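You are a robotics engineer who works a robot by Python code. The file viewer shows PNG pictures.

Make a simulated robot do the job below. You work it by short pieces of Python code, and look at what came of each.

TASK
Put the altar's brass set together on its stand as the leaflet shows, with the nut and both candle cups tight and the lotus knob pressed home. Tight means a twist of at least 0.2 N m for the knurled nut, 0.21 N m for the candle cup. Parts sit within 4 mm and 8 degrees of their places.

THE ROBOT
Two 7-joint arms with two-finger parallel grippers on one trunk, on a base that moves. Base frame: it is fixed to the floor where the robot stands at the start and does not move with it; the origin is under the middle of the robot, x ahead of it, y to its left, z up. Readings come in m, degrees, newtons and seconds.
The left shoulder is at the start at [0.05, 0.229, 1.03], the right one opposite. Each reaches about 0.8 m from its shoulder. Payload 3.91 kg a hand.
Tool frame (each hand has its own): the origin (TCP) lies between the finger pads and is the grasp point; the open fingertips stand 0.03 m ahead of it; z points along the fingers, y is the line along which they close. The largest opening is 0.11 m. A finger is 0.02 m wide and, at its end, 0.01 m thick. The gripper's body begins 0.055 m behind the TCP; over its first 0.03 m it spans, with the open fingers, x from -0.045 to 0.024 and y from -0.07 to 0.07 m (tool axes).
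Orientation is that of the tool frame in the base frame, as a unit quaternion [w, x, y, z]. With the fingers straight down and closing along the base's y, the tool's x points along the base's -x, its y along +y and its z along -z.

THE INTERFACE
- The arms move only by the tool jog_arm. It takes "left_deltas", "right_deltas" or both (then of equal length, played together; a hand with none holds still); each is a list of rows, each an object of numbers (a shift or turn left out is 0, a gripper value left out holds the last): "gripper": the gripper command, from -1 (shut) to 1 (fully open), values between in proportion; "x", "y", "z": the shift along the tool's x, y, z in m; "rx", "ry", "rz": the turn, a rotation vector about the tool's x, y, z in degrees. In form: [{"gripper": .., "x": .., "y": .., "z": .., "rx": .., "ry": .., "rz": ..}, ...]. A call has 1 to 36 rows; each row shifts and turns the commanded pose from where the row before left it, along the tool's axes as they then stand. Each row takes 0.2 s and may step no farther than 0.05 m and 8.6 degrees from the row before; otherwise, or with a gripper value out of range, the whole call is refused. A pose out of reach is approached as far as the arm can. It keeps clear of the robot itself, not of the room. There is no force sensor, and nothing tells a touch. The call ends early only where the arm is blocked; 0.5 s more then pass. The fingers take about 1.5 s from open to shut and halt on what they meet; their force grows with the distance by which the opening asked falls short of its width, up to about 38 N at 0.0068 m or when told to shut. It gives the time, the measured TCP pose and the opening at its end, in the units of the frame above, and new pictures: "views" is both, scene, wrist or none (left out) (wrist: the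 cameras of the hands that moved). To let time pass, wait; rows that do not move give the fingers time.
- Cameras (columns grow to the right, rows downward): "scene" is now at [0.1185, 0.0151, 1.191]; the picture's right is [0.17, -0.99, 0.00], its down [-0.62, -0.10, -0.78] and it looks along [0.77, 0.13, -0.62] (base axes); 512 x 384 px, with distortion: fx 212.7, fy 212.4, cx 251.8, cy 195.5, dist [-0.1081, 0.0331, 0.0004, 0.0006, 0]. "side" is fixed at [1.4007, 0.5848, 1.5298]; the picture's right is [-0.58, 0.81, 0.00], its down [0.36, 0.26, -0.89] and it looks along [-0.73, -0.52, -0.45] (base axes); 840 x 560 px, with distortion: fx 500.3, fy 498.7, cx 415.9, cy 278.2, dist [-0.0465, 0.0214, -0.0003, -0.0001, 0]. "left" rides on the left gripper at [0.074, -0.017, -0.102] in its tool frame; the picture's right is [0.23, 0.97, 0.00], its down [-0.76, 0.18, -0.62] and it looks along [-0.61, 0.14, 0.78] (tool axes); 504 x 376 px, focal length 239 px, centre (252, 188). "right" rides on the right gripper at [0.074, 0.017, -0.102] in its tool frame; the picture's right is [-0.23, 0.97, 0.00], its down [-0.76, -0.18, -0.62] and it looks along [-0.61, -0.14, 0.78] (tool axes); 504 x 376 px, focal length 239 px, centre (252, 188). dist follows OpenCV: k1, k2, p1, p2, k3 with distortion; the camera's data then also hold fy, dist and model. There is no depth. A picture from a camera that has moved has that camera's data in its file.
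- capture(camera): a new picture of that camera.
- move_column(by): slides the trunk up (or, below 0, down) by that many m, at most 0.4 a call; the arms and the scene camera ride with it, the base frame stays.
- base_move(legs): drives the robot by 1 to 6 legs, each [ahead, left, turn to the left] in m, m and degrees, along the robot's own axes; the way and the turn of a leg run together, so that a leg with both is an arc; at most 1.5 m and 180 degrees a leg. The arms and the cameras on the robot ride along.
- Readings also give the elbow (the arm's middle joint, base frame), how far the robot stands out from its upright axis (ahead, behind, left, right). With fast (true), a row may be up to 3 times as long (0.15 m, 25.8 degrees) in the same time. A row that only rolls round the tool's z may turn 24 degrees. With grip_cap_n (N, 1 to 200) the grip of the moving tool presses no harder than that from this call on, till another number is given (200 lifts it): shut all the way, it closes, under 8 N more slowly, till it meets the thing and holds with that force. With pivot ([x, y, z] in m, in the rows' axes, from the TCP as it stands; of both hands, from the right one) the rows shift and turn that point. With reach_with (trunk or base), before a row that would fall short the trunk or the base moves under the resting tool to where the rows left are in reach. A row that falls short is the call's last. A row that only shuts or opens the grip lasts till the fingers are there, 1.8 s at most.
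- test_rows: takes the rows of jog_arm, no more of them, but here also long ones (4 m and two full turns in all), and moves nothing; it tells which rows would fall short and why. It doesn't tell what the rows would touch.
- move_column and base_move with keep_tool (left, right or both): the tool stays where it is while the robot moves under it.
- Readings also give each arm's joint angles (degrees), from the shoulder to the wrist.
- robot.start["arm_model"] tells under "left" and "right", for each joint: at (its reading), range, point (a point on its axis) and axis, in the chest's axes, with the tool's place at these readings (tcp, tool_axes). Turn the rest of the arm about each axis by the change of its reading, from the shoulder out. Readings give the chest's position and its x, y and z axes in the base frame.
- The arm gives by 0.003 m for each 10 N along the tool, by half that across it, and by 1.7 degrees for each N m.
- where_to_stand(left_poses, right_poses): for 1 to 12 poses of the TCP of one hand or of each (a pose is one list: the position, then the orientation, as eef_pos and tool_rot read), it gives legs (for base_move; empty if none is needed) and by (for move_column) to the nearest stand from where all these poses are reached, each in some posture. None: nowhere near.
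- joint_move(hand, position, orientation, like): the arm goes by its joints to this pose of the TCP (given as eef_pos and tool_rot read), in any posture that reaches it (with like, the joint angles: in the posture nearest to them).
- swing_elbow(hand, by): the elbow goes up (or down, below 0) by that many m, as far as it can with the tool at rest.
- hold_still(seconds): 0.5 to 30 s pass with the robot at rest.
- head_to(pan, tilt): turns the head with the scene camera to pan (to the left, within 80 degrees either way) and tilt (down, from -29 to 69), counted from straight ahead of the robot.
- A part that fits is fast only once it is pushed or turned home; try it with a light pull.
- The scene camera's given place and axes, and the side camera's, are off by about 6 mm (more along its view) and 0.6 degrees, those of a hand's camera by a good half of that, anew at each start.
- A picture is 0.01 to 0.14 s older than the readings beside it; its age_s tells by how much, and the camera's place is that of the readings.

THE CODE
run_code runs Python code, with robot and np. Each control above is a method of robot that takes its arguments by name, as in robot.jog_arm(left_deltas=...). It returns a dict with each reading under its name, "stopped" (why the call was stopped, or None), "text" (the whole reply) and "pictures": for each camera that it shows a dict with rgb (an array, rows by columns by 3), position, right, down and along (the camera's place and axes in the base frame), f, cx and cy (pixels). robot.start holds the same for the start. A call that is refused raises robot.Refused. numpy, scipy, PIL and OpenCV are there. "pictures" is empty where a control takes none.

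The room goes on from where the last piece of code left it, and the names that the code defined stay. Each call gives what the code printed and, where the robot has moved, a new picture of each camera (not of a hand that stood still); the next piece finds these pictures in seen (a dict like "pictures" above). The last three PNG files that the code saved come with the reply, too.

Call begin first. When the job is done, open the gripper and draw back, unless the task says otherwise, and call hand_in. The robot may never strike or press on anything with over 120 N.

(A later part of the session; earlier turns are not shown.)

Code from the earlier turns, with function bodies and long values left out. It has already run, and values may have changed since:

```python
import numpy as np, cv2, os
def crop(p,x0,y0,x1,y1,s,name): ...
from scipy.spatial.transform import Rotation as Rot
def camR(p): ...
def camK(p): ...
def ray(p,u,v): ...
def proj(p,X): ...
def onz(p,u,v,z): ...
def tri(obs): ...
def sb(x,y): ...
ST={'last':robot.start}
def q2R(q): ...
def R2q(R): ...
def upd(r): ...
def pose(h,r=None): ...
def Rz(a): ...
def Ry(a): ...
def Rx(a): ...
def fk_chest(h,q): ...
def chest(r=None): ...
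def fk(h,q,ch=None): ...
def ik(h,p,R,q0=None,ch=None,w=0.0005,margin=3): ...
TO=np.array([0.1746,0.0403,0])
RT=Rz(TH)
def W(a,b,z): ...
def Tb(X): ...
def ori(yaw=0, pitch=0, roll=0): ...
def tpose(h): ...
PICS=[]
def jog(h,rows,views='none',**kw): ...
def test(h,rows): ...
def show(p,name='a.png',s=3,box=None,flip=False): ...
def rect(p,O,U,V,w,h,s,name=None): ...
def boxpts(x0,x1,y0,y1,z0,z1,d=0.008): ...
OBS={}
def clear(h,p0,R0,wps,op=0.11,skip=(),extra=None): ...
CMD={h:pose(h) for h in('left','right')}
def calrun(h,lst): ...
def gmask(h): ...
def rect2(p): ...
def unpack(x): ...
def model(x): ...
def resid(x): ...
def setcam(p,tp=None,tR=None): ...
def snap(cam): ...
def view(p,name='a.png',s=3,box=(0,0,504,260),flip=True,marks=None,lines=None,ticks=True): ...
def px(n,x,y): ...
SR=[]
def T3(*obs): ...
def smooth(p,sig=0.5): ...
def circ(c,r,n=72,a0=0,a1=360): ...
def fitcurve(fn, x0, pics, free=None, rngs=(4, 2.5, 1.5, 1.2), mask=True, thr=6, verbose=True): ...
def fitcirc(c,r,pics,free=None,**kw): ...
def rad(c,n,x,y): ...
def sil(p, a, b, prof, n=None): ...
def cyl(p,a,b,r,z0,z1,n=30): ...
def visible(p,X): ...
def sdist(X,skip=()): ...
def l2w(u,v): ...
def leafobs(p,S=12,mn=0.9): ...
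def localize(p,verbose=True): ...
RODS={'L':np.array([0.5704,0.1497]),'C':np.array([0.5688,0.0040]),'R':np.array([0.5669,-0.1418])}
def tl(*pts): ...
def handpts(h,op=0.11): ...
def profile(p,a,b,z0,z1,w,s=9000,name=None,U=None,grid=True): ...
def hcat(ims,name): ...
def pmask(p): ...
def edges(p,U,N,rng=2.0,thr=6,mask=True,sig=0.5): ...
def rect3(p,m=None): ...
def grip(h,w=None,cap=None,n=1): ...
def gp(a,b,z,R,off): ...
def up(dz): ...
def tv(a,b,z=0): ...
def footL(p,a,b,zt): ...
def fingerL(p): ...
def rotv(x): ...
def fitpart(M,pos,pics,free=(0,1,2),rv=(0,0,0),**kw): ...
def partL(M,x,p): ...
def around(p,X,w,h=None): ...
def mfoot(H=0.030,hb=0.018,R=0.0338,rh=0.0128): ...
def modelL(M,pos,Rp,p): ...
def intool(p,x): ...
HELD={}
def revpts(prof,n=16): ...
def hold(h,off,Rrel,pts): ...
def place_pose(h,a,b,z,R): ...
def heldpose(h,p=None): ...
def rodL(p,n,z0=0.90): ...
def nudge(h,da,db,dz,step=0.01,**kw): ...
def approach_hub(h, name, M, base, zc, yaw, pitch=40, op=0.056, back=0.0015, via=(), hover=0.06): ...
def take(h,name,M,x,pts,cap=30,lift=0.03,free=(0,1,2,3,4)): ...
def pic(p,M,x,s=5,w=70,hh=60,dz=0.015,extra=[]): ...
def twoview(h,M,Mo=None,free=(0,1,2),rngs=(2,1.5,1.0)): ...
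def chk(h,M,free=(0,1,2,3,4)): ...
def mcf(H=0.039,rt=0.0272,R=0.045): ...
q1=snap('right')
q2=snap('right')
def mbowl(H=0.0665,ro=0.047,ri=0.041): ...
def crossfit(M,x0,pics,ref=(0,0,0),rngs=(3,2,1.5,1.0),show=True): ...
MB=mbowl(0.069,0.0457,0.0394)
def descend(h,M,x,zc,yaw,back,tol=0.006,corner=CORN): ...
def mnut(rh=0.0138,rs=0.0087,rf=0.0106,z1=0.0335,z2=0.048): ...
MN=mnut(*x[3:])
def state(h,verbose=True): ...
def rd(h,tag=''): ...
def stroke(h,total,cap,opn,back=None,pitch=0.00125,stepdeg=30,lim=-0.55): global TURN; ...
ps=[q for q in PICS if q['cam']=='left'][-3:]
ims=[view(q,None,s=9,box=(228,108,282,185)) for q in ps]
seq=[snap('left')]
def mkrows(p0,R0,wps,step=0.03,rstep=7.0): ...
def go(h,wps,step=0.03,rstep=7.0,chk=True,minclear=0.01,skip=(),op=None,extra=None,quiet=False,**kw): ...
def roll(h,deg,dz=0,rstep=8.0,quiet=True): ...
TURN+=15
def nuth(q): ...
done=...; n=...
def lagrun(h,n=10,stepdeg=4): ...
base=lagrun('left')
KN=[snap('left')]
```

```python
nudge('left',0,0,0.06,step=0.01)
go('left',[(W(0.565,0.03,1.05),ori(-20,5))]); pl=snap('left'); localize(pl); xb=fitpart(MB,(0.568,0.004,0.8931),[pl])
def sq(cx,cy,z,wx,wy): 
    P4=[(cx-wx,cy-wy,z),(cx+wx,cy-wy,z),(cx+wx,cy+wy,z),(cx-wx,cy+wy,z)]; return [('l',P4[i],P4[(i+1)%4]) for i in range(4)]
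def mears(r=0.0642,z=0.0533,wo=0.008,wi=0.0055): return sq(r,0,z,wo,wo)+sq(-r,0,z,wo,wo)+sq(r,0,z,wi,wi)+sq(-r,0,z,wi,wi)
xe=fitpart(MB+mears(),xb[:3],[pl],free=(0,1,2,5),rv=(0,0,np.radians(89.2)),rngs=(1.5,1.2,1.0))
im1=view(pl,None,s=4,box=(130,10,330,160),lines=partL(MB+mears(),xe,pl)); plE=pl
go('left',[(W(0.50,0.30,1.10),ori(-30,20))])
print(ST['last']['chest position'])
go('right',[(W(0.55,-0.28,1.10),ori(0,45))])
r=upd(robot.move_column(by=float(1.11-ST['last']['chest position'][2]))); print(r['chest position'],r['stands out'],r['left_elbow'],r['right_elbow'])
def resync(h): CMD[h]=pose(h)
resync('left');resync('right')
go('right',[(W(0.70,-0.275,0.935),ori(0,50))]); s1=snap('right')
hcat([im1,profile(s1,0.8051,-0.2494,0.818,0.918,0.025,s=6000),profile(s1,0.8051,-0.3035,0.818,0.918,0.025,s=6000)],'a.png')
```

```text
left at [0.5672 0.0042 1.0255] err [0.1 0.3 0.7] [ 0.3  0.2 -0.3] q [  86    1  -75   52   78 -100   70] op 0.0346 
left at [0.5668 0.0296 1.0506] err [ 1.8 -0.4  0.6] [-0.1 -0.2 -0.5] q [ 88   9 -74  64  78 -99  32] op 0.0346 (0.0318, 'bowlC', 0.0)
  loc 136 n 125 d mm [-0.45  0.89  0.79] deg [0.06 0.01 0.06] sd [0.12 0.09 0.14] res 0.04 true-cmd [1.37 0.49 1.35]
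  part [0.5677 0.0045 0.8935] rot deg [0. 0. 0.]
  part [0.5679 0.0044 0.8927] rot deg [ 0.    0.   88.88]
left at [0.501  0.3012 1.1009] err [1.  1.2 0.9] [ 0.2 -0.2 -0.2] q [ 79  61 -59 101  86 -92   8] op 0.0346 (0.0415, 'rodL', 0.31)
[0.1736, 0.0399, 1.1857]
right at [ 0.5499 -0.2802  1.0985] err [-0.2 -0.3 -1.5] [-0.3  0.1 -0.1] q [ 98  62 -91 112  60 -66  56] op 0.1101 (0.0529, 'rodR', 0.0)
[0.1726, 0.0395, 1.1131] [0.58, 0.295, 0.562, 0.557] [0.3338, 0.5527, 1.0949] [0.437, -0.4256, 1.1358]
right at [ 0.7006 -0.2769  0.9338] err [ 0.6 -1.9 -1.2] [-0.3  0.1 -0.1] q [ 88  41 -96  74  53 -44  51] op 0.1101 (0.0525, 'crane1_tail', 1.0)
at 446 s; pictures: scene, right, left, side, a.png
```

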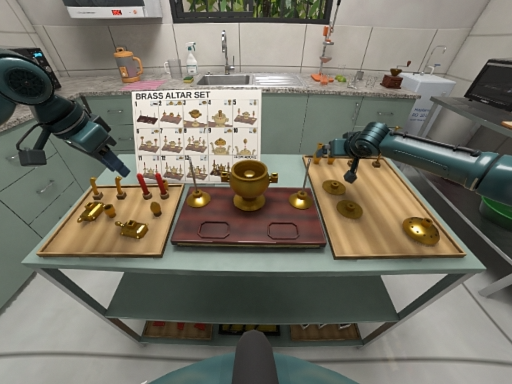

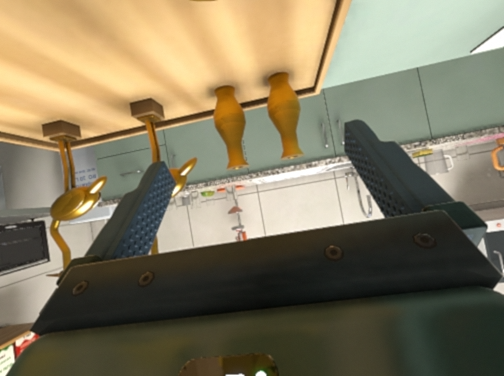

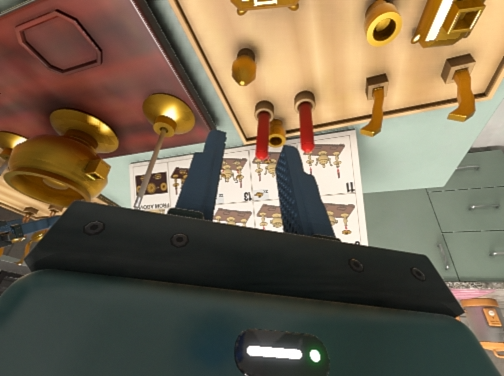

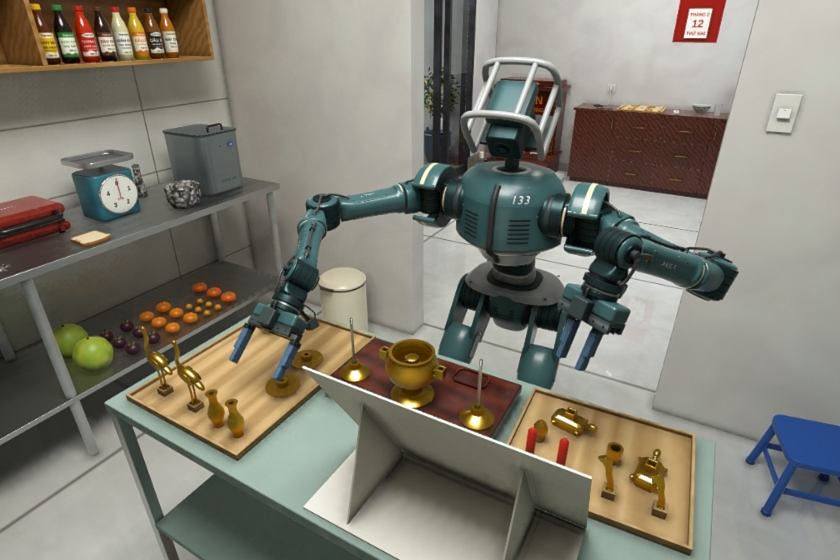

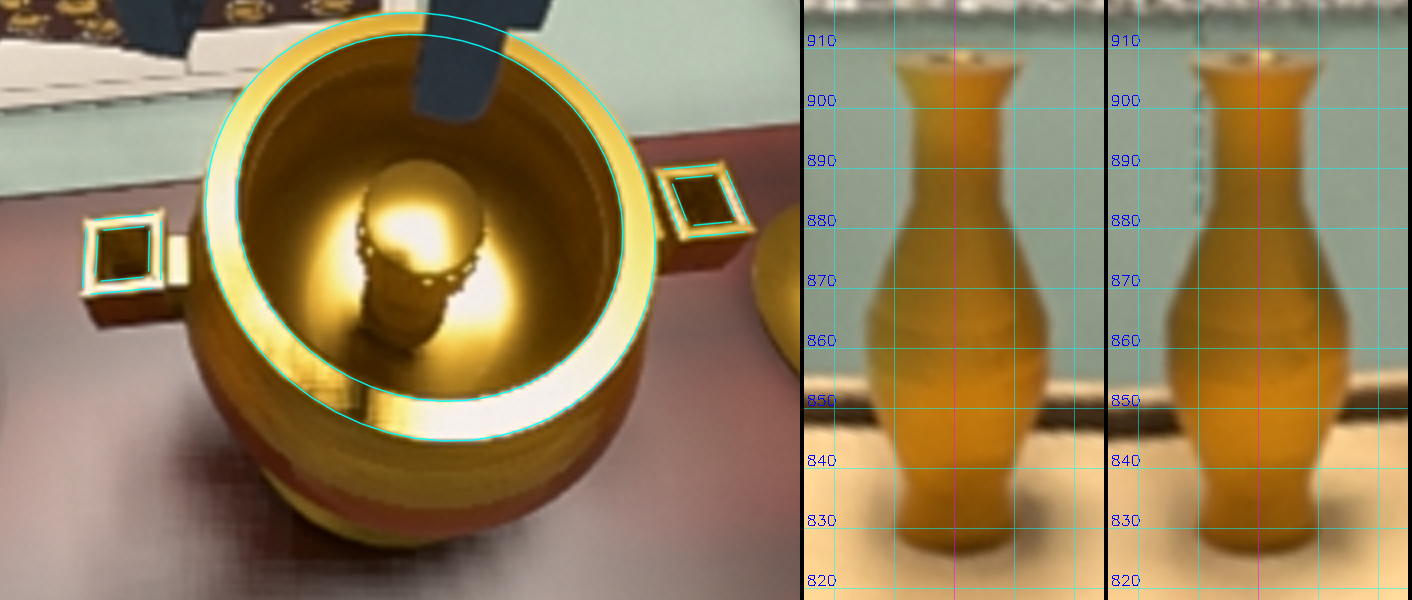

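```python
go('left',[(W(0.48,0.32,1.12),ori(-40,30))])
r=upd(robot.move_column(by=-0.08,keep_tool='right')); print(r['chest position'],r['stopped'],Tb(r['left_elbow']),Tb(r['right_elbow']),Tb(r['left_eef_pos']),Tb(r['right_eef_pos'])-Tb(CMD['right'][0]))
resync('left');resync('right')
def mstem(H=0.081,rb=0.0152,rn=0.0074,rt=0.011,r0=0.010,zb=0.033):
    return [('s',[(zb-0.003,rb),(zb+0.003,rb)],8),('s',[(H-0.023,rn),(H-0.010,rn)]),('c',0,r0,75),('c',H,rt,180),('s',[(0.010,0.0098),(0.026,0.0143)]),('s',[(0.040,0.0138),(0.052,0.0088)])]
MS=mstem()
c1,sc,xs1=crossfit(MS[:4],(0.8051,-0.2494,0.8285),[s1,q1,q2],ref=(0,0,0.04))
c2,sc,xs2=crossfit(MS[:4],(0.8051,-0.3035,0.8285),[s1,q1,q2],ref=(0,0,0.04))
for b,y in((-0.2494,0),(-0.3035,0)):
    Rg=ori(y,54); G=gp(0.8051,b,0.8615,Rg,(0,0,0.015)); print(ik('right',G,Rg), clear('right',G,Rg,[(G-Rg[:,2]*0.05,Rg)],0.044))
hcat([pic(q,MS,y,7,30,52,0.04) for q,y in((s1,xs1[0]),(s1,xs2[0]),(q1,xs1[1]))],'a.png')
```

```text
left at [0.4799 0.3204 1.1214] err [-0.1  0.4  1.4] [-0.2 -0.1 -0.3] q [ 85  65 -50  98  97 -95  -5] op 0.0346 (0.1058, 'cand1', 0.0)
[0.1739, 0.0409, 1.0338] None [0.194  0.5051 1.0329] [ 0.2912 -0.4205  1.0505] [0.4819 0.3199 1.0395] [ 0.0005  0.0001 -0.0004]
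  cross [ 0.8073 -0.2492  0.8684] res px [(0.5, 0.5), (-0.8, 0.4), (0.1, -0.7)] scale [0.97  0.999 0.996]
  cross [ 0.807  -0.3035  0.8683] res px [(0.3, 0.6), (-0.5, 0.3), (0.2, -0.7)] scale [0.971 0.997 0.993]
(array([ 85.0583,  19.6243, -90.2272,  35.8375,  65.2754, -34.5172,  29.4474]), np.float64(1.3283421842369212e-06), np.float64(0.0002090106461685603)) (-0.0039, 'stem2', 0.0)
(array([ 83.8846,  23.0279, -85.9882,  32.2648,  72.0377, -33.1897,  16.8496]), np.float64(1.9174125579146403e-06), np.float64(0.00035770983188440267)) (-0.0039, 'stem1', 0.0)
at 450 s; pictures: scene, left, side, a.png
```

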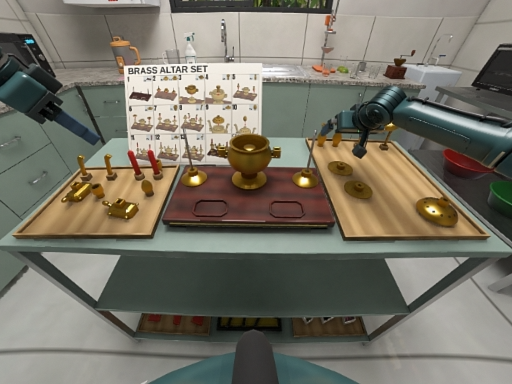

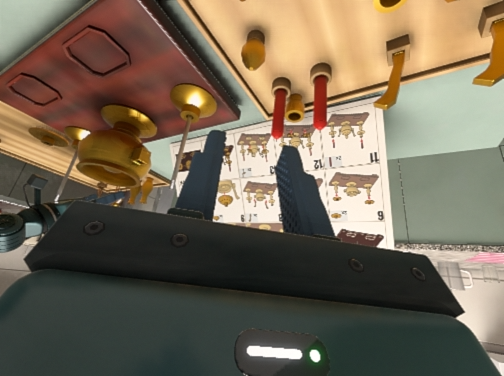

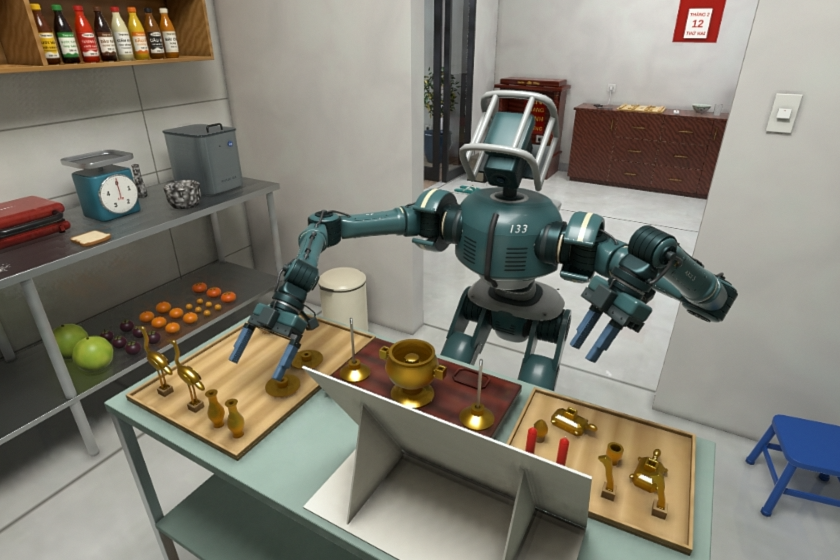

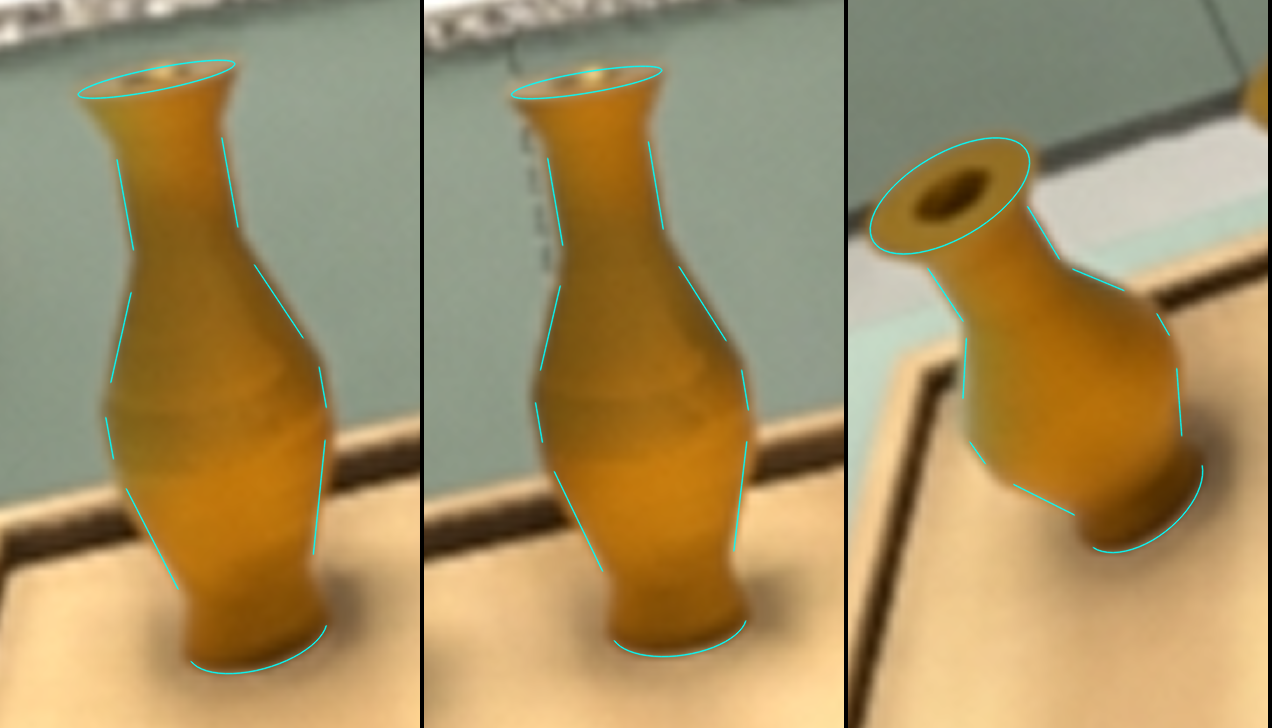

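```python
def armclear(h,p,R,q0=None):
    q,e1,e2=ik(h,p,R,q0); _,_,pts=fk(h,q); out=[]
    for A,B,rad_ in((pts[1],pts[3],0.065),(pts[3],pts[5],0.055)):
        X=((A+np.linspace(0,1,20)[:,None]*(B-A))-TO)@RT; d,k=sdist(X); out.append((round(d-rad_,3),k))
    return np.round(q).astype(int),round(e1,4),out
for n,c in(('stem1',c1),('stem2',c2)):
    OBS[n]=(c[0],c[1],0.0112,0.8,0.911); OBS[n+'_belly']=(c[0],c[1],0.0155,0.845,0.875)
MS=mstem(0.0795,0.0152,0.0074,0.011,0.0098,0.0325)
GPT=np.array([0,0,0.018])
def slide_in(h,M,base,zg,R,gpt,op,via=(),dist=0.045,minclear=0.002,rv=(0,0,0),trust=0.3):
    G=gp(base[0],base[1],base[2]+zg,R,gpt); print('  arm',armclear(h,G,R))
    if abs(ST['last'][h+'_opening']-op)>0.002: grip(h,op)
    go(h,list(via)+[(G-R[:,2]*dist,R,0.015)],minclear=minclear)
    p=snap(h); x=fitpart(M,base,[p],rv=rv); d=x[:3]+up(zg)-Tb(p['T'][0]+p['T'][1]@(gpt+[0,0,dist]))
    dp=np.array(base)+up(zg)-Tb(CMD[h][0]+CMD[h][1]@(gpt+[0,0,dist])); v=RT.T@(W(*x[:3])+up(zg)-p['position']); v/=np.linalg.norm(v)
    print('  seen',np.round(d*1000,1)); d=d+(1-trust)*v*((dp-d)@v); print('  use',np.round(d*1000,1)); assert np.abs(d).max()<0.004
    nudge(h,*d,quiet=True); go(h,[(CMD[h][0]+R[:,2]*dist,R)],step=0.006,minclear=None)
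    p=snap(h); x=fitpart(M,x[:3],[p],rv=rv); print('  grasp pt rel',np.round((Tb(p['T'][0]+p['T'][1]@gpt)-x[:3]-up(zg))*1000,1)); return p,x
Rg=ori(-12,54); G=gp(c1[0],c1[1],0.861,Rg,GPT); print(clear('right',G,Rg,[(G-Rg[:,2]*0.05,Rg)],0.040))
p0,x0=slide_in('right',MS,np.array([c1[0],c1[1],0.8284]),0.0325,Rg,GPT,0.040)
hcat([pic(p0,MS,x0,5,80,70,0.04,fingerL(p0))],'a.png')
```

```text
(0.0045, 'stem1_belly', 0.0)
  arm (array([ 86,  15, -95,  33,  54, -41,  50]), np.float64(0.0), [(np.float64(0.121), 'table'), (np.float64(0.03), 'rodR')])
right opening 0.0401
right at [ 0.758  -0.2389  0.8982] err [ 0.5 -0.2  0.3] [ 0.2  0.1 -0.2] q [ 89  25 -93  55  47 -51  60] op 0.0401 (0.0085, 'rodR', 1.0)
  part [ 0.8078 -0.2484  0.8289] rot deg [0. 0. 0.]
  seen [0.1 1.1 0.3]
  use [0.2 1.1 0.3]
right at [ 0.7927 -0.2464  0.8714] err [-0.7 -1.3 -0.4] [ 0.3  0.2 -0. ] q [ 85  15 -91  33  52 -42  48] op 0.0401 
  part [ 0.8077 -0.2491  0.8286] rot deg [0. 0. 0.]
  grasp pt rel [-0.8 -0.3 -0.4]
at 455 s; pictures: scene, right, side, a.png
```

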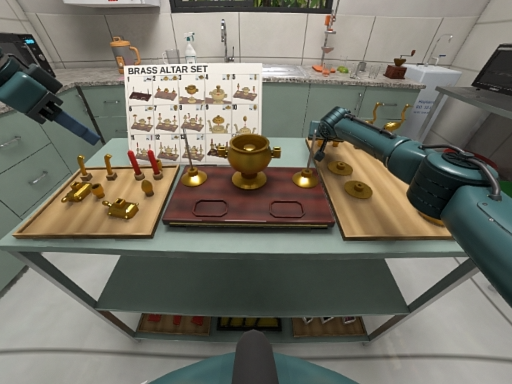

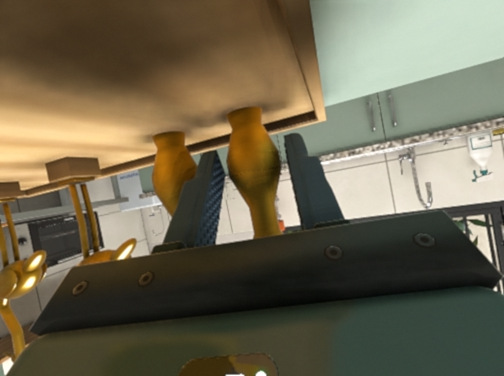

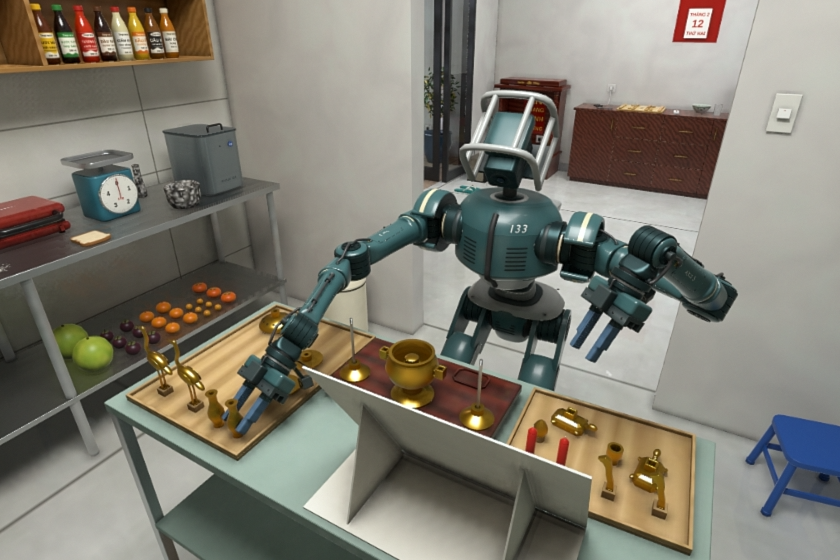

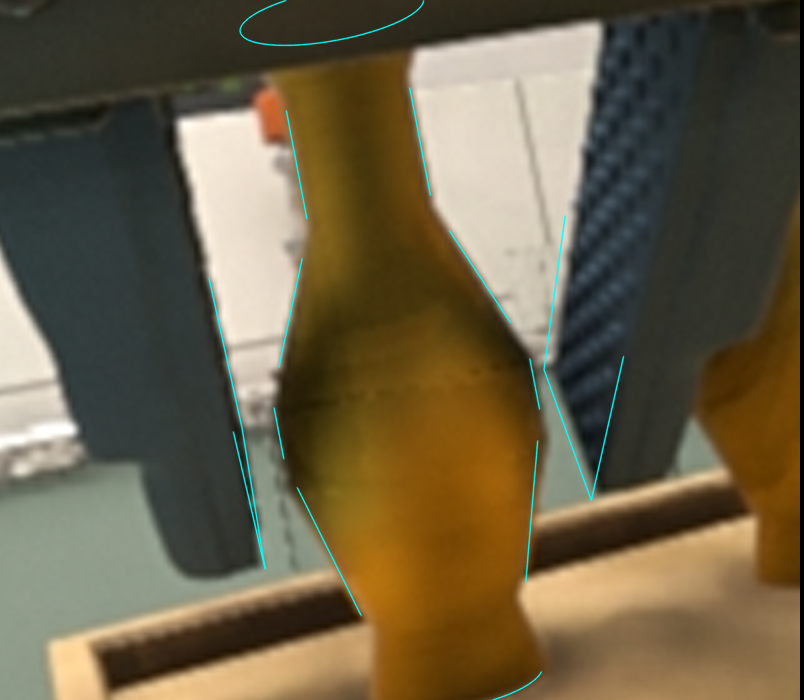

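```python
STEMP=revpts([(0,0.01),(0.01,0.01),(0.033,0.0155),(0.056,0.008),(0.072,0.008),(0.08,0.011)])
p2,x2=take('right','stem1',MS,x0,STEMP,cap=30,free=(0,1,2))
print('pre',intool(p0,x0)[0])
Rp_=ori(25,54)
go('right',[(CMD['right'][0]+tv(-0.01,-0.01,0.08),Rg,0.015),(place_pose('right',0.70,-0.28,1.02,ori(5,54)),ori(5,54),0.02)],extra=HELD['right']['ex'],minclear=0.008)
r=upd(robot.move_column(by=0.08,keep_tool='right')); resync('left'); print(Tb(r['right_eef_pos'])-Tb(CMD['right'][0]))
go('right',[(place_pose('right',0.58,-0.05,1.03,Rp_),Rp_),(place_pose('right',*RODS['L'],1.03,Rp_),Rp_),(place_pose('right',*RODS['L'],1.008,Rp_),Rp_,0.01)],extra=HELD['right']['ex'],step=0.025)
grip('left',0.11); go('left',[(W(0.56,0.30,1.07),ori(-80,48))])
pr,pl,x=twoview('right',MS,free=(0,1,2,3,4))
hcat([pic(pr,MS,x,4,60,85,0.02,rodL(pr,'L')),pic(pl,MS,x,7,35,50,0.03,rodL(pl,'L'))],'a.png')
```

```text
right opening 0.0309
right at [ 0.7934 -0.2459  0.9011] err [ 0.1 -0.7 -0.7] [0.2 0.2 0.1] q [ 88  16 -89  34  53 -45  46] op 0.0309 
  part [ 0.8087 -0.2492  0.8584] rot deg [0. 0. 0.]
  off [ 0.0253 -0.0002  0.0379]
pre [0.0255 0.0003 0.0376]
right at [ 0.684  -0.2827  1.0625] err [-0.2 -1.6 -0.2] [ 0.3 -0.1  0.3] q [103  45 -84  76  70 -58  31] op 0.0309 (0.013, 'stem2', 0.4)
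[-0.0007 -0.0025 -0.0024]
right at [0.5558 0.1407 1.0512] err [-0.2 -2.5  0.5] [ 0.2 -0.2  0.2] q [ 97   2 -89  84  48 -65  67] op 0.0309 (0.012, 'rodL', 3.0)
left opening 0.1101
left at [0.5593 0.3002 1.0683] err [-0.8  0.3 -1.7] [-0.2  0.2  0. ] q [ 77  49 -46  65 112 -95 -60] op 0.1101 (0.1187, 'cand2', 1.0)
  loc 141 n 201 d mm [-0.31 -0.06 -0.08] deg [0.   0.11 0.07] sd [0.06 0.07 0.1 ] res 0.04 true-cmd [-0.33 -2.71  0.26]
  loc 142 n 205 d mm [ 1.45 -0.12  1.48] deg [ 0.01 -0.12 -0.02] sd [0.07 0.05 0.07] res 0.04 true-cmd [ 0.7   0.14 -0.24]
  held [0.5702 0.1472 1.0083] [ 0.18 -0.14 37.3 ]
  2view [0.5713 0.1476 1.0079] [-0.55  0.52 37.3 ]
at 470 s; pictures: scene, right, left, side, a.png
```

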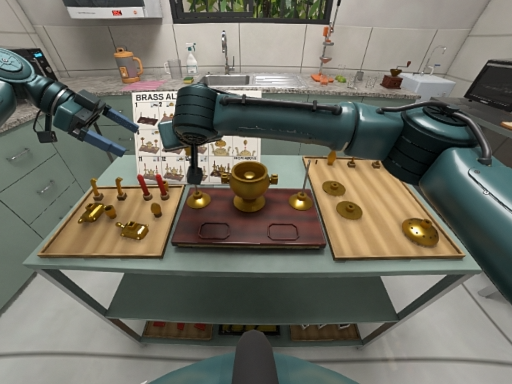

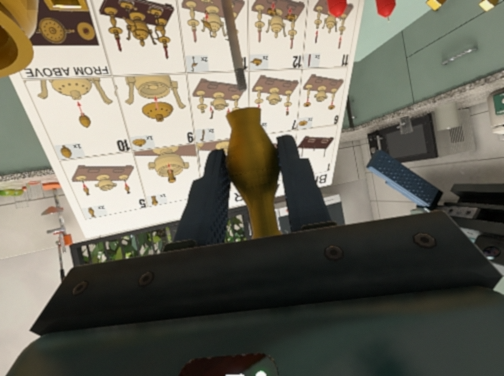

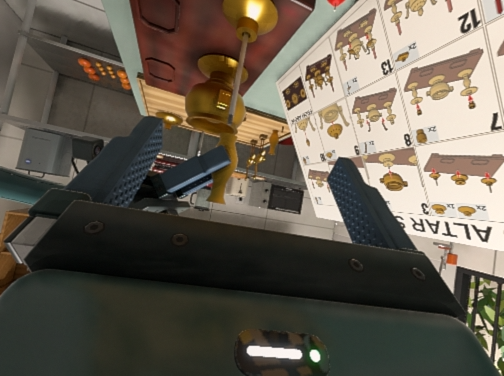

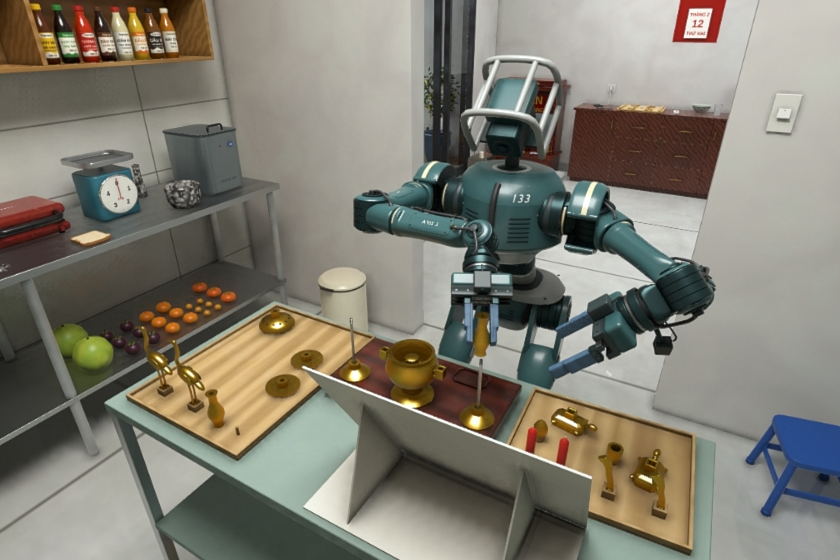

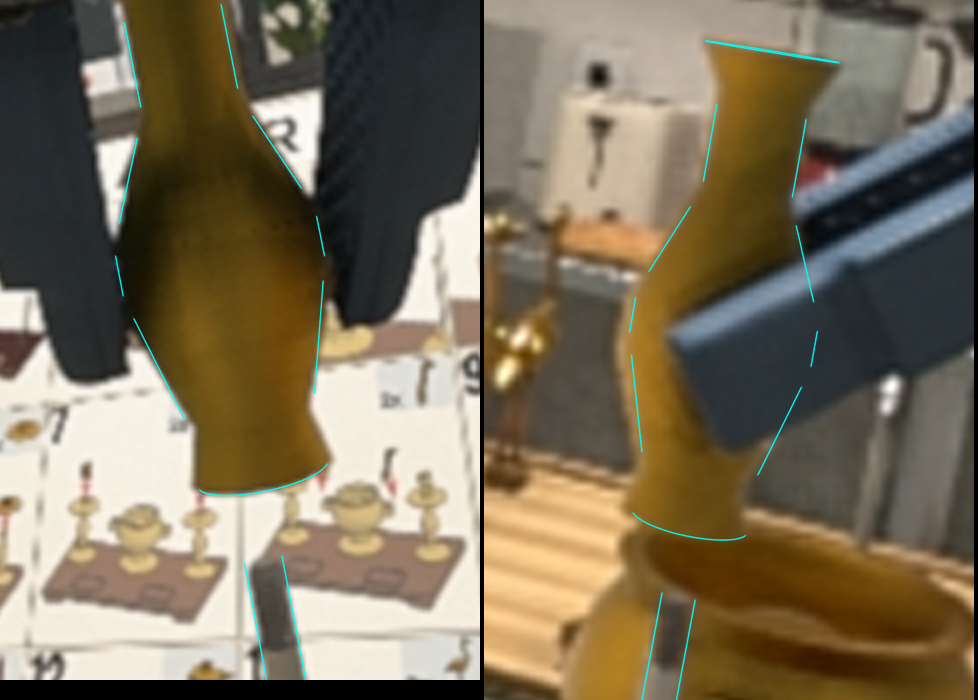

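```python
o,Rr=intool(pr,x); HELD['right']['off']=o
CMD['right']=(CMD['right'][0]+tv(-0.0002,-0.002,0),CMD['right'][1])
for y in(25,15,5):
    R_=ori(y,54); print(y,clear('right',place_pose('right',*RODS['L'],1.0,R_),R_,[(place_pose('right',*RODS['L'],0.8834,R_),R_)],0.05,skip=('rodL',)),armclear('right',place_pose('right',*RODS['L'],0.8834,R_),R_))
Rp_=ori(8,54)
go('right',[(place_pose('right',*RODS['L'],1.002,Rp_),Rp_)],minclear=0.002,step=0.01)
def centre(h,tgt,n=3,tol=0.0005):
    for i in range(n):
        p,x,lag,dr=state(h); d=np.array(tgt[:2])-x[:2]
        if np.abs(d).max()<tol: break
        if i<n-1: nudge(h,d[0],d[1],0,quiet=True)
    return p,x,lag
def lower(h,M,z,step,maxlag=0.002,free=(0,1,2),lag0=0):
    p,x,lag,dr=state(h,False); nudge(h,0,0,z-x[2],step=step,quiet=True); p,x,lag,dr=state(h)
    xf=fitpart(M,x[:3],[p],free=free,rv=x[3:]); print('  slip',np.round((xf[:3]-x[:3])*1000,1))
    assert lag[2]-lag0<maxlag and abs(xf[2]-x[2])<0.002
    return p,xf
centre('right',RODS['L'])
p,xf=lower('right',MS,0.985,0.002)
p,xf=lower('right',MS,0.95,0.005)
p,xf=lower('right',MS,0.888,0.006)
hcat([pic(p,MS,xf,4,70,85,0.02,rodL(p,'L'))],'a.png')
```

```text
25 (0.008, 'bowlC_belly', 1.0) (array([ 84,   1, -97,  83,  33, -59,  76]), np.float64(0.0), [(np.float64(0.168), 'rodR'), (np.float64(0.087), 'bowlC')])
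15 (0.0204, 'footL', 1.0) (array([ 85,  -4, -98,  79,  32, -68,  84]), np.float64(0.0), [(np.float64(0.165), 'rodR'), (np.float64(0.101), 'bowlC')])
5 (0.0204, 'footL', 1.0) (array([ 85, -10, -99,  74,  33, -76,  91]), np.float64(0.0), [(np.float64(0.167), 'rodR'), (np.float64(0.113), 'bowlC')])
right at [0.5531 0.1485 1.0471] err [-0.5  0.8  2. ] [0.2 0.1 0. ] q [ 97  -7 -90  77  44 -79  81] op 0.0309 (0.0258, 'rodL', 1.0)
  held [0.5692 0.15   1.0035] lag [-1.2  0.1  1.5] rot lag [0.25 0.08 0.  ] loc 202
  held [0.5707 0.15   1.0025] lag [-0.9  0.3  0.5] rot lag [0.26 0.1  0.15] loc 204
  held [0.5706 0.1495 0.9845] lag [-1.  -0.2 -0. ] rot lag [0.24 0.1  0.18] loc 204
  part [0.5696 0.1497 0.9847] rot deg [ 0.21  0.09 20.23]
  slip [-0.9  0.2  0.3]
  held [0.5703 0.1499 0.9511] lag [-1.3  0.3  1.1] rot lag [0.22 0.08 0.21] loc 180
  part [0.5694 0.1502 0.9514] rot deg [ 0.19  0.07 20.25]
  slip [-0.8  0.3  0.3]
  held [0.5706 0.1499 0.8873] lag [-1.   0.2  0.4] rot lag [0.22 0.09 0.2 ] loc 120
  part [0.5685 0.15   0.8876] rot deg [ 0.19  0.08 20.24]
  slip [-2.1  0.1  0.2]
at 479 s; pictures: scene, right, side, a.png
```

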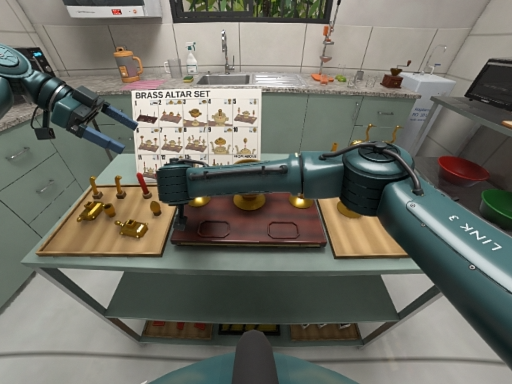

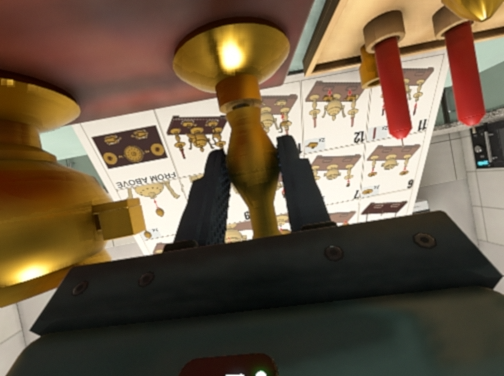

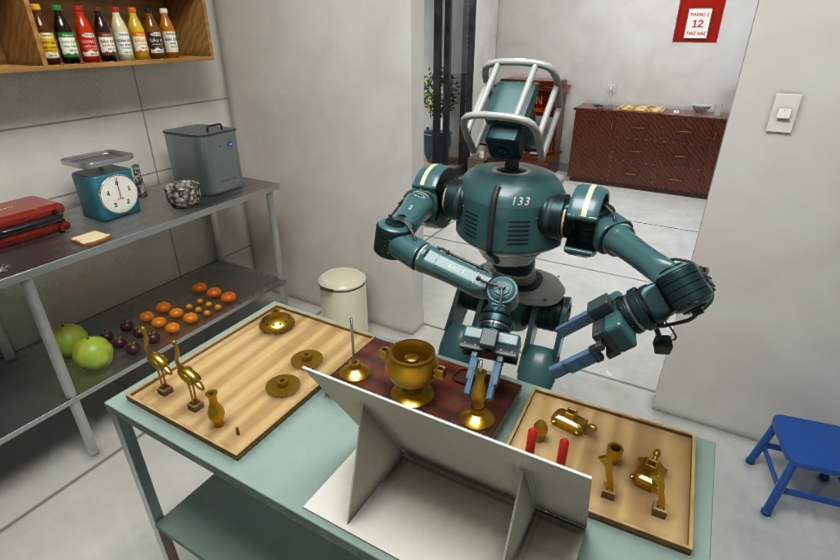

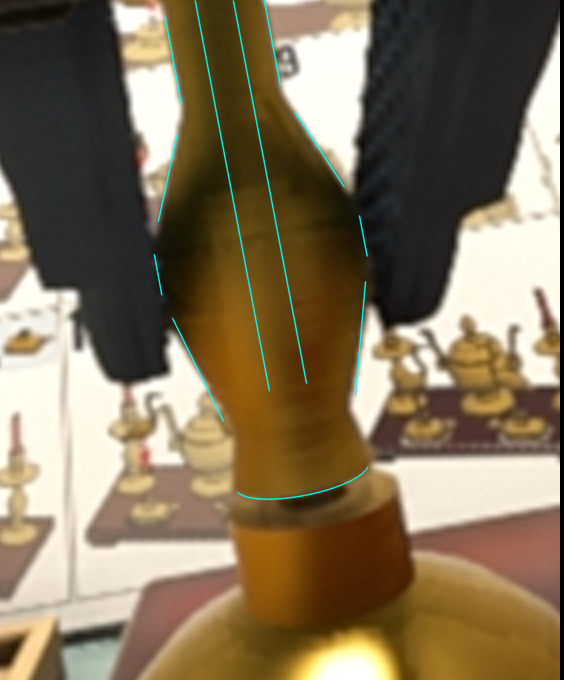

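```python
nudge('right',0,0,-0.0043,step=0.0015,quiet=True); state('right'); grip('right',0.05)
p=snap('right'); localize(p,False); xf=fitpart(MS,(*RODS['L'],0.8834),[p],free=(1,2,3))
OBS['stemL']=(*RODS['L'],0.0112,0.8,0.964); OBS['stemL_belly']=(*RODS['L'],0.0157,0.90,0.93)
R_=CMD['right'][1]
go('right',[(CMD['right'][0]-R_[:,2]*0.06,R_,0.012),(W(0.47,0.12,1.06),R_),(W(0.50,-0.10,1.08),ori(5,54)),(W(0.66,-0.31,1.06),ori(-10,54))],minclear=0.005)
go('left',[(W(0.55,0.17,1.13),ori(-80,48))])
r=upd(robot.move_column(by=float(1.034-ST['last']['chest position'][2]),keep_tool='both')); print(r['stopped'],Tb(r['right_eef_pos'])-Tb(CMD['right'][0]),Tb(r['left_eef_pos'])-Tb(CMD['left'][0]),Tb(r['left_elbow']))
Rg=ori(-15,54); G=gp(c2[0],c2[1],0.861,Rg,GPT); print(clear('right',G,Rg,[(G-Rg[:,2]*0.05,Rg)],0.040),clear('right',G,Rg,[(G+up(0.1),Rg)],0.031,skip=('stem2',)))
p0,x0=slide_in('right',MS,np.array([0.8075,c2[1],0.8284]),0.0325,Rg,GPT,0.040)
```

```text
held [0.5709 0.15   0.8835] lag [-0.6  0.3  0.9] rot lag [0.26 0.09 0.16] loc 111
right opening 0.0505
  part [0.5704 0.1502 0.8834] rot deg [-0.02  0.    0.  ]
right at [ 0.6583 -0.3094  1.0598] err [-1.7  0.6 -0.2] [0.4 0.1 0.3] q [ 95  50 -86  88  51 -63  56] op 0.0505 (0.0095, 'stemL_belly', 0.0)
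left at [0.551 0.169 1.13 ] err [ 1.  -0.9 -0. ] [0.1 0.3 0.3] q [ 85  40 -51  76 110 -88 -40] op 0.1101 (0.1074, 'rodL', 0.76)
None [-0.001   0.0013 -0.0003] [ 0.0006 -0.001  -0.0003] [0.3092 0.3944 1.0679]
(0.0045, 'stem2_belly', 0.0) (0.0048, 'crane1_tail', 0.42)
  arm (array([ 85,  17, -88,  29,  53, -40,  44]), np.float64(0.0), [(np.float64(0.116), 'table'), (np.float64(0.068), 'rodR')])
right opening 0.0403
right at [ 0.7568 -0.2887  0.8978] err [-1.5  1.7 -0.1] [0.2 0.1 0.4] q [ 86  29 -88  55  45 -50  57] op 0.0403 (0.0158, 'crane1_tail', 1.0)
  part [ 0.8088 -0.3032  0.8289] rot deg [0. 0. 0.]
  seen [ 2.6 -1.9  0.7]
  use [ 0.7 -1.2  1.1]
right at [ 0.7921 -0.3003  0.8707] err [-2.2  0.6 -1.9] [ 0.3  0.1 -0.1] q [ 84  18 -86  31  50 -41  45] op 0.0403 
  part [ 0.8074 -0.3047  0.8282] rot deg [0. 0. 0.]
  grasp pt rel [-1.3  0.7 -0.6]
at 495 s; pictures: scene, right, left, side
```

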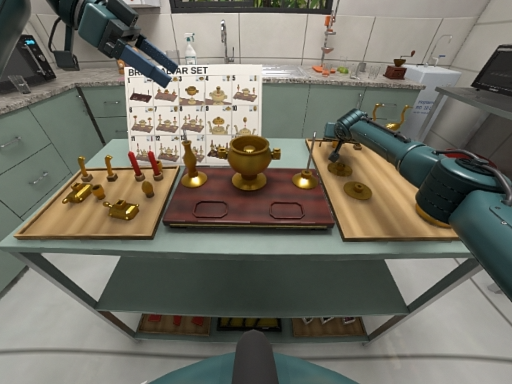

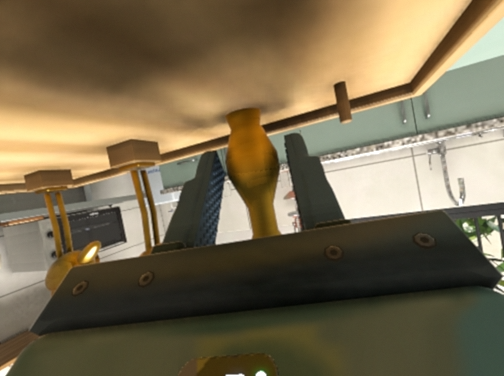

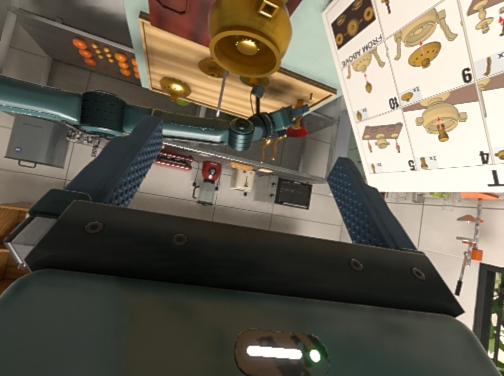

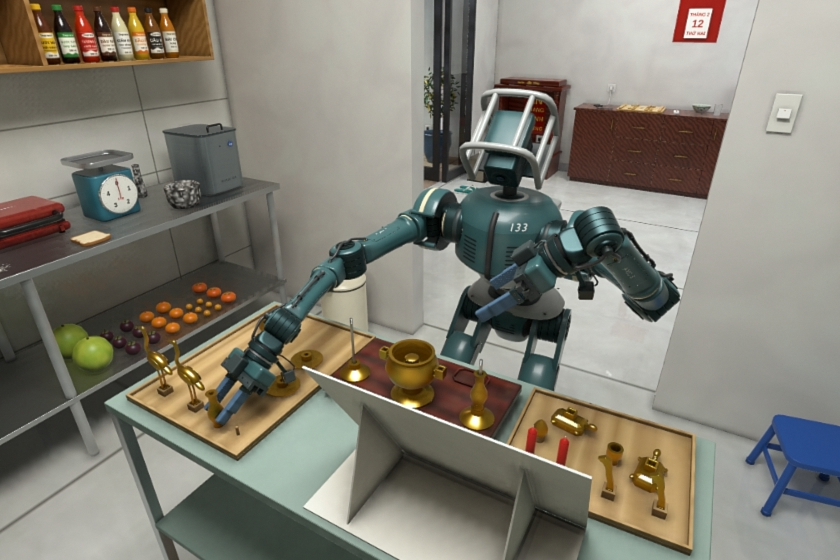

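```python
nudge('right',0.0008,-0.0003,0.0005,quiet=True)
p2,x2=take('right','stem2',MS,x0,STEMP,cap=30,free=(0,1,2))
OBS['peg1']=(0.8075,-0.2492,0.004,0.8,0.852); OBS['peg2']=(0.8075,-0.3035,0.004,0.8,0.852)
Rp_=ori(22,54)
go('right',[(CMD['right'][0]+tv(-0.03,0.008,0.03),Rg,0.01),(place_pose('right',0.70,-0.29,1.02,ori(5,54)),ori(5,54),0.02)],extra=HELD['right']['ex'],minclear=0.003)
r=upd(robot.move_column(by=0.10,keep_tool='both')); print(r['stopped'],Tb(r['right_eef_pos'])-Tb(CMD['right'][0]),Tb(r['left_eef_pos'])-Tb(CMD['left'][0]))
go('right',[(place_pose('right',*RODS['R'],1.03,Rp_),Rp_),(place_pose('right',*RODS['R'],1.008,Rp_),Rp_,0.01)],extra=HELD['right']['ex'],step=0.025)
go('left',[(W(0.555,0.05,1.08),ori(-72,48))])
pr,pl,x=twoview('right',MS,free=(0,1,2,3,4))
hcat([pic(pr,MS,x,4,60,85,0.02,rodL(pr,'R')),pic(pl,MS,x,7,35,50,0.03,rodL(pl,'R'))],'a.png')
```

```text
right opening 0.0304
right at [ 0.7938 -0.3     0.9007] err [-1.3  1.3 -2.4] [ 0.3  0.2 -0.1] q [ 86  18 -84  31  51 -44  42] op 0.0302 
  part [ 0.8081 -0.3038  0.8573] rot deg [0. 0. 0.]
  off [ 0.0262 -0.0002  0.0376]
right at [ 0.6842 -0.2907  1.0625] err [-0.9  0.5 -0.8] [0.  0.1 0. ] q [101  45 -81  75  69 -60  30] op 0.0302 (0.0042, 'crane1_tail', 0.0)
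None [-0.0017  0.001  -0.0026] [ 0.0018 -0.0021 -0.0009]
right at [ 0.5523 -0.1468  1.0518] err [-0.7  0.5  0.5] [-0.1  0.   0. ] q [ 89  52 -84 115  52 -56  52] op 0.0302 (0.012, 'rodR', 2.0)
left at [0.5562 0.0495 1.0803] err [ 1.2 -0.5  0.3] [0.1 0.3 0.4] q [ 77  32 -58  87  94 -70 -22] op 0.1101 (0.0909, 'bowlC', 1.0)
  loc 156 n 224 d mm [-0.72  1.21 -0.41] deg [0.14 0.06 0.07] sd [0.14 0.05 0.11] res 0.07 true-cmd [-1.22  1.58 -0.  ]
  loc 157 n 55 d mm [1.09 0.02 0.06] deg [ 0.14 -0.1  -0.01] sd [0.12 0.19 0.19] res 0.04 true-cmd [ 2.32 -0.49  0.36]
  held [ 0.5656 -0.1402  1.008 ] [ 0.02  0.08 36.9 ]
  2view [ 0.5671 -0.1396  1.0074] [-0.49  0.84 36.9 ]
at 507 s; pictures: scene, right, left, side, a.png
```

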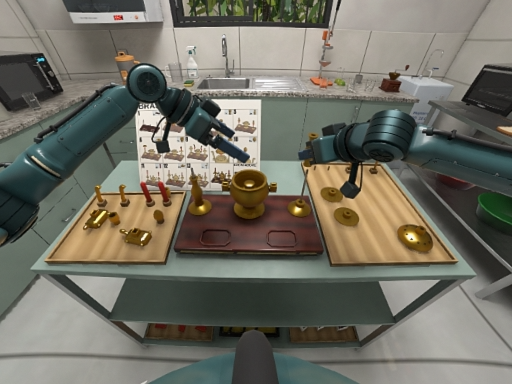

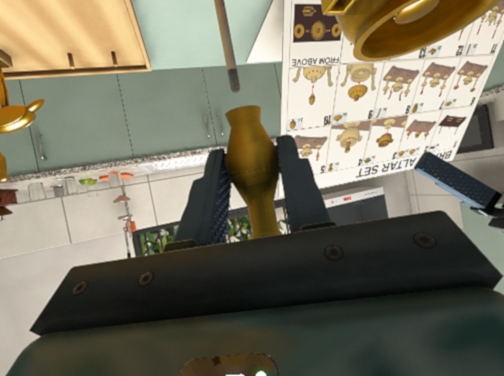

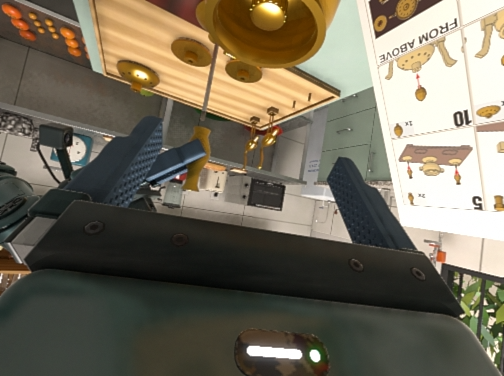

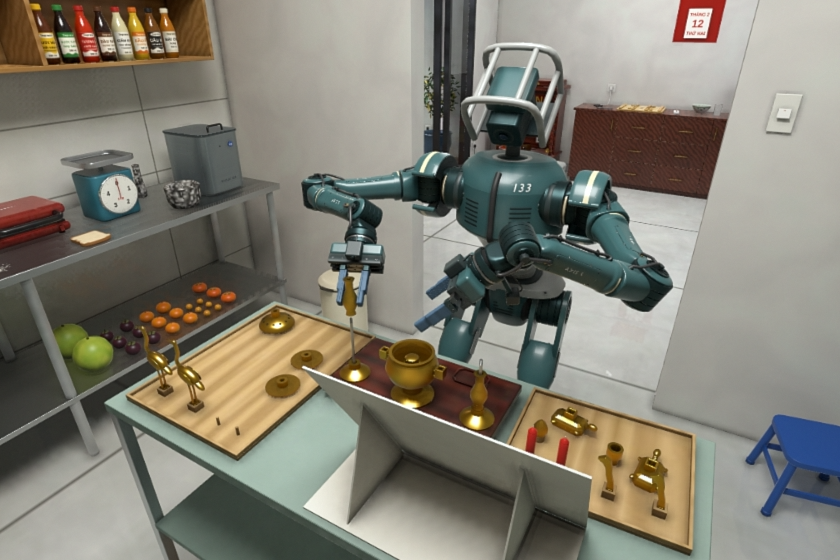

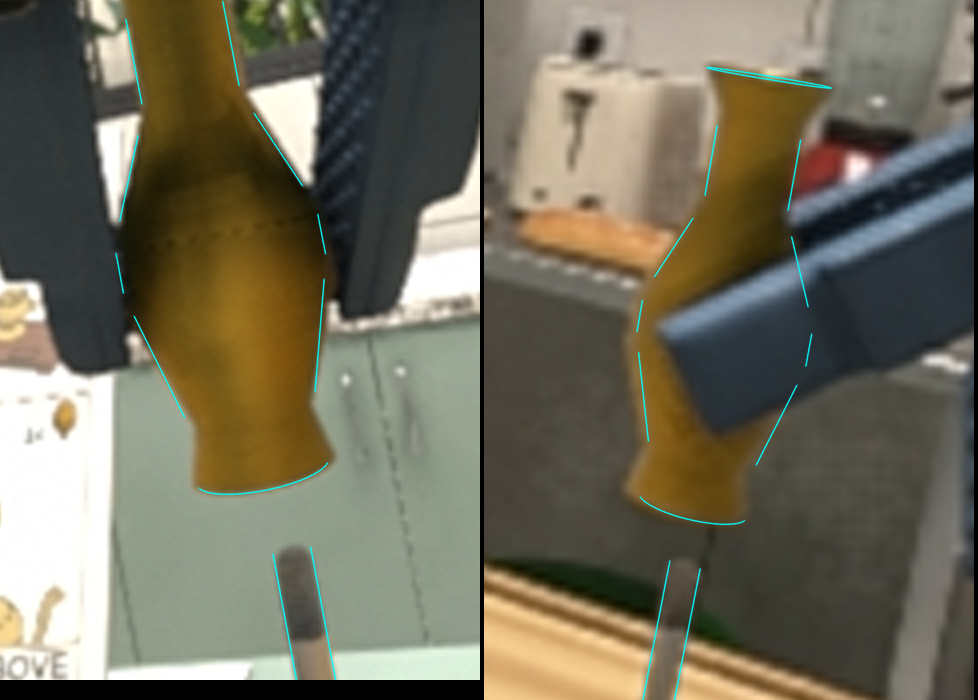

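```python
HELD['right']['off']=intool(pr,x)[0]
print(clear('right',CMD['right'][0],Rp_,[(place_pose('right',*RODS['R'],0.8834,Rp_),Rp_)],0.05,skip=('rodR',)))
nudge('right',-0.0003,-0.002,-0.005,quiet=True); centre('right',RODS['R'])
p,xf=lower('right',MS,0.985,0.002)
p,xf=lower('right',MS,0.95,0.005)
p,xf=lower('right',MS,0.888,0.006)
nudge('right',0,0,0.8830-heldpose('right',p)[2],step=0.0015,quiet=True); state('right'); grip('right',0.05)
p=snap('right'); localize(p,False); xf=fitpart(MS,(*RODS['R'],0.8834),[p],free=(1,2,3))
OBS['stemR']=(*RODS['R'],0.0112,0.8,0.964); OBS['stemR_belly']=(*RODS['R'],0.0157,0.90,0.93)
R_=CMD['right'][1]
go('right',[(CMD['right'][0]-R_[:,2]*0.06,R_,0.012),(W(0.50,-0.27,0.97),ori(10,35))],minclear=0.005)
def mpan(H=0.0188,zd=0.0062,R=0.038,rh=0.012,zb=0.0035): return [('c',H,rh,180),('c',H,0.005,180),('s',[(zd+0.001,rh),(H,rh)]),('c',zd,rh,80),('c',zd,R,120),('c',zb,R,60)]
pp=snap('right')
x=fitcurve(lambda x,p:modelL(mpan(*x[3:])[:5],x[:3],np.eye(3),p),[0.5554,-0.2888,0.8272,0.0186,0.0055,0.038,0.012],[pp,SR[1],SR[2],SR[9],SR[4]],free=[0,1,3,4,5,6],rngs=(2.5,2,1.2))
MP=mpan(*x[3:])[:5]; xN=x[:3]
hcat([pic(pp,MP,xN,6,70,55,0.005),profile(PICS[59],0.5554,-0.2888,0.815,0.86,0.045,s=8000)],'a.png')
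```

```text
(0.0212, 'footR', 1.0)
  held [ 0.5673 -0.1416  1.0024] lag [-0.8  1.6  0. ] rot lag [-0.01  0.1  -0.09] loc 218
  held [ 0.5657 -0.1417  0.9842] lag [-2.4  1.5 -0.8] rot lag [-0.03  0.09 -0.05] loc 204
  part [ 0.5642 -0.1421  0.9847] rot deg [-0.03  0.1  36.89]
  slip [-1.5 -0.4  0.5]
  held [ 0.5661 -0.1412  0.9506] lag [-1.9  1.9 -0.2] rot lag [ 0.01  0.1  -0.04] loc 173
  part [ 0.5645 -0.1417  0.9512] rot deg [ 0.01  0.11 36.9 ]
  slip [-1.6 -0.5  0.6]
  held [ 0.5665 -0.1413  0.8875] lag [-1.5  1.8 -0.6] rot lag [0.03 0.09 0.01] loc 47
  part [ 0.5647 -0.1419  0.888 ] rot deg [ 0.03  0.09 36.96]
  slip [-1.9 -0.6  0.4]
  held [ 0.5666 -0.141   0.8833] lag [-1.5  2.2 -0.3] rot lag [ 0.01  0.02 -0.14] loc 45
right opening 0.0504
  part [ 0.5669 -0.141   0.8831] rot deg [0.05 0.   0.  ]
right at [ 0.4984 -0.2691  0.9686] err [-1.6  0.9 -1.4] [0.3 0.  0.3] q [ 82  68 -84 118  63 -64  46] op 0.0504 (0.008, 'stemR_belly', 0.29)
  fit [ 0.5567 -0.2894  0.8272  0.0196  0.0064  0.038   0.0118] n 814 med px 0.31
at 518 s; pictures: scene, right, side, a.png
```

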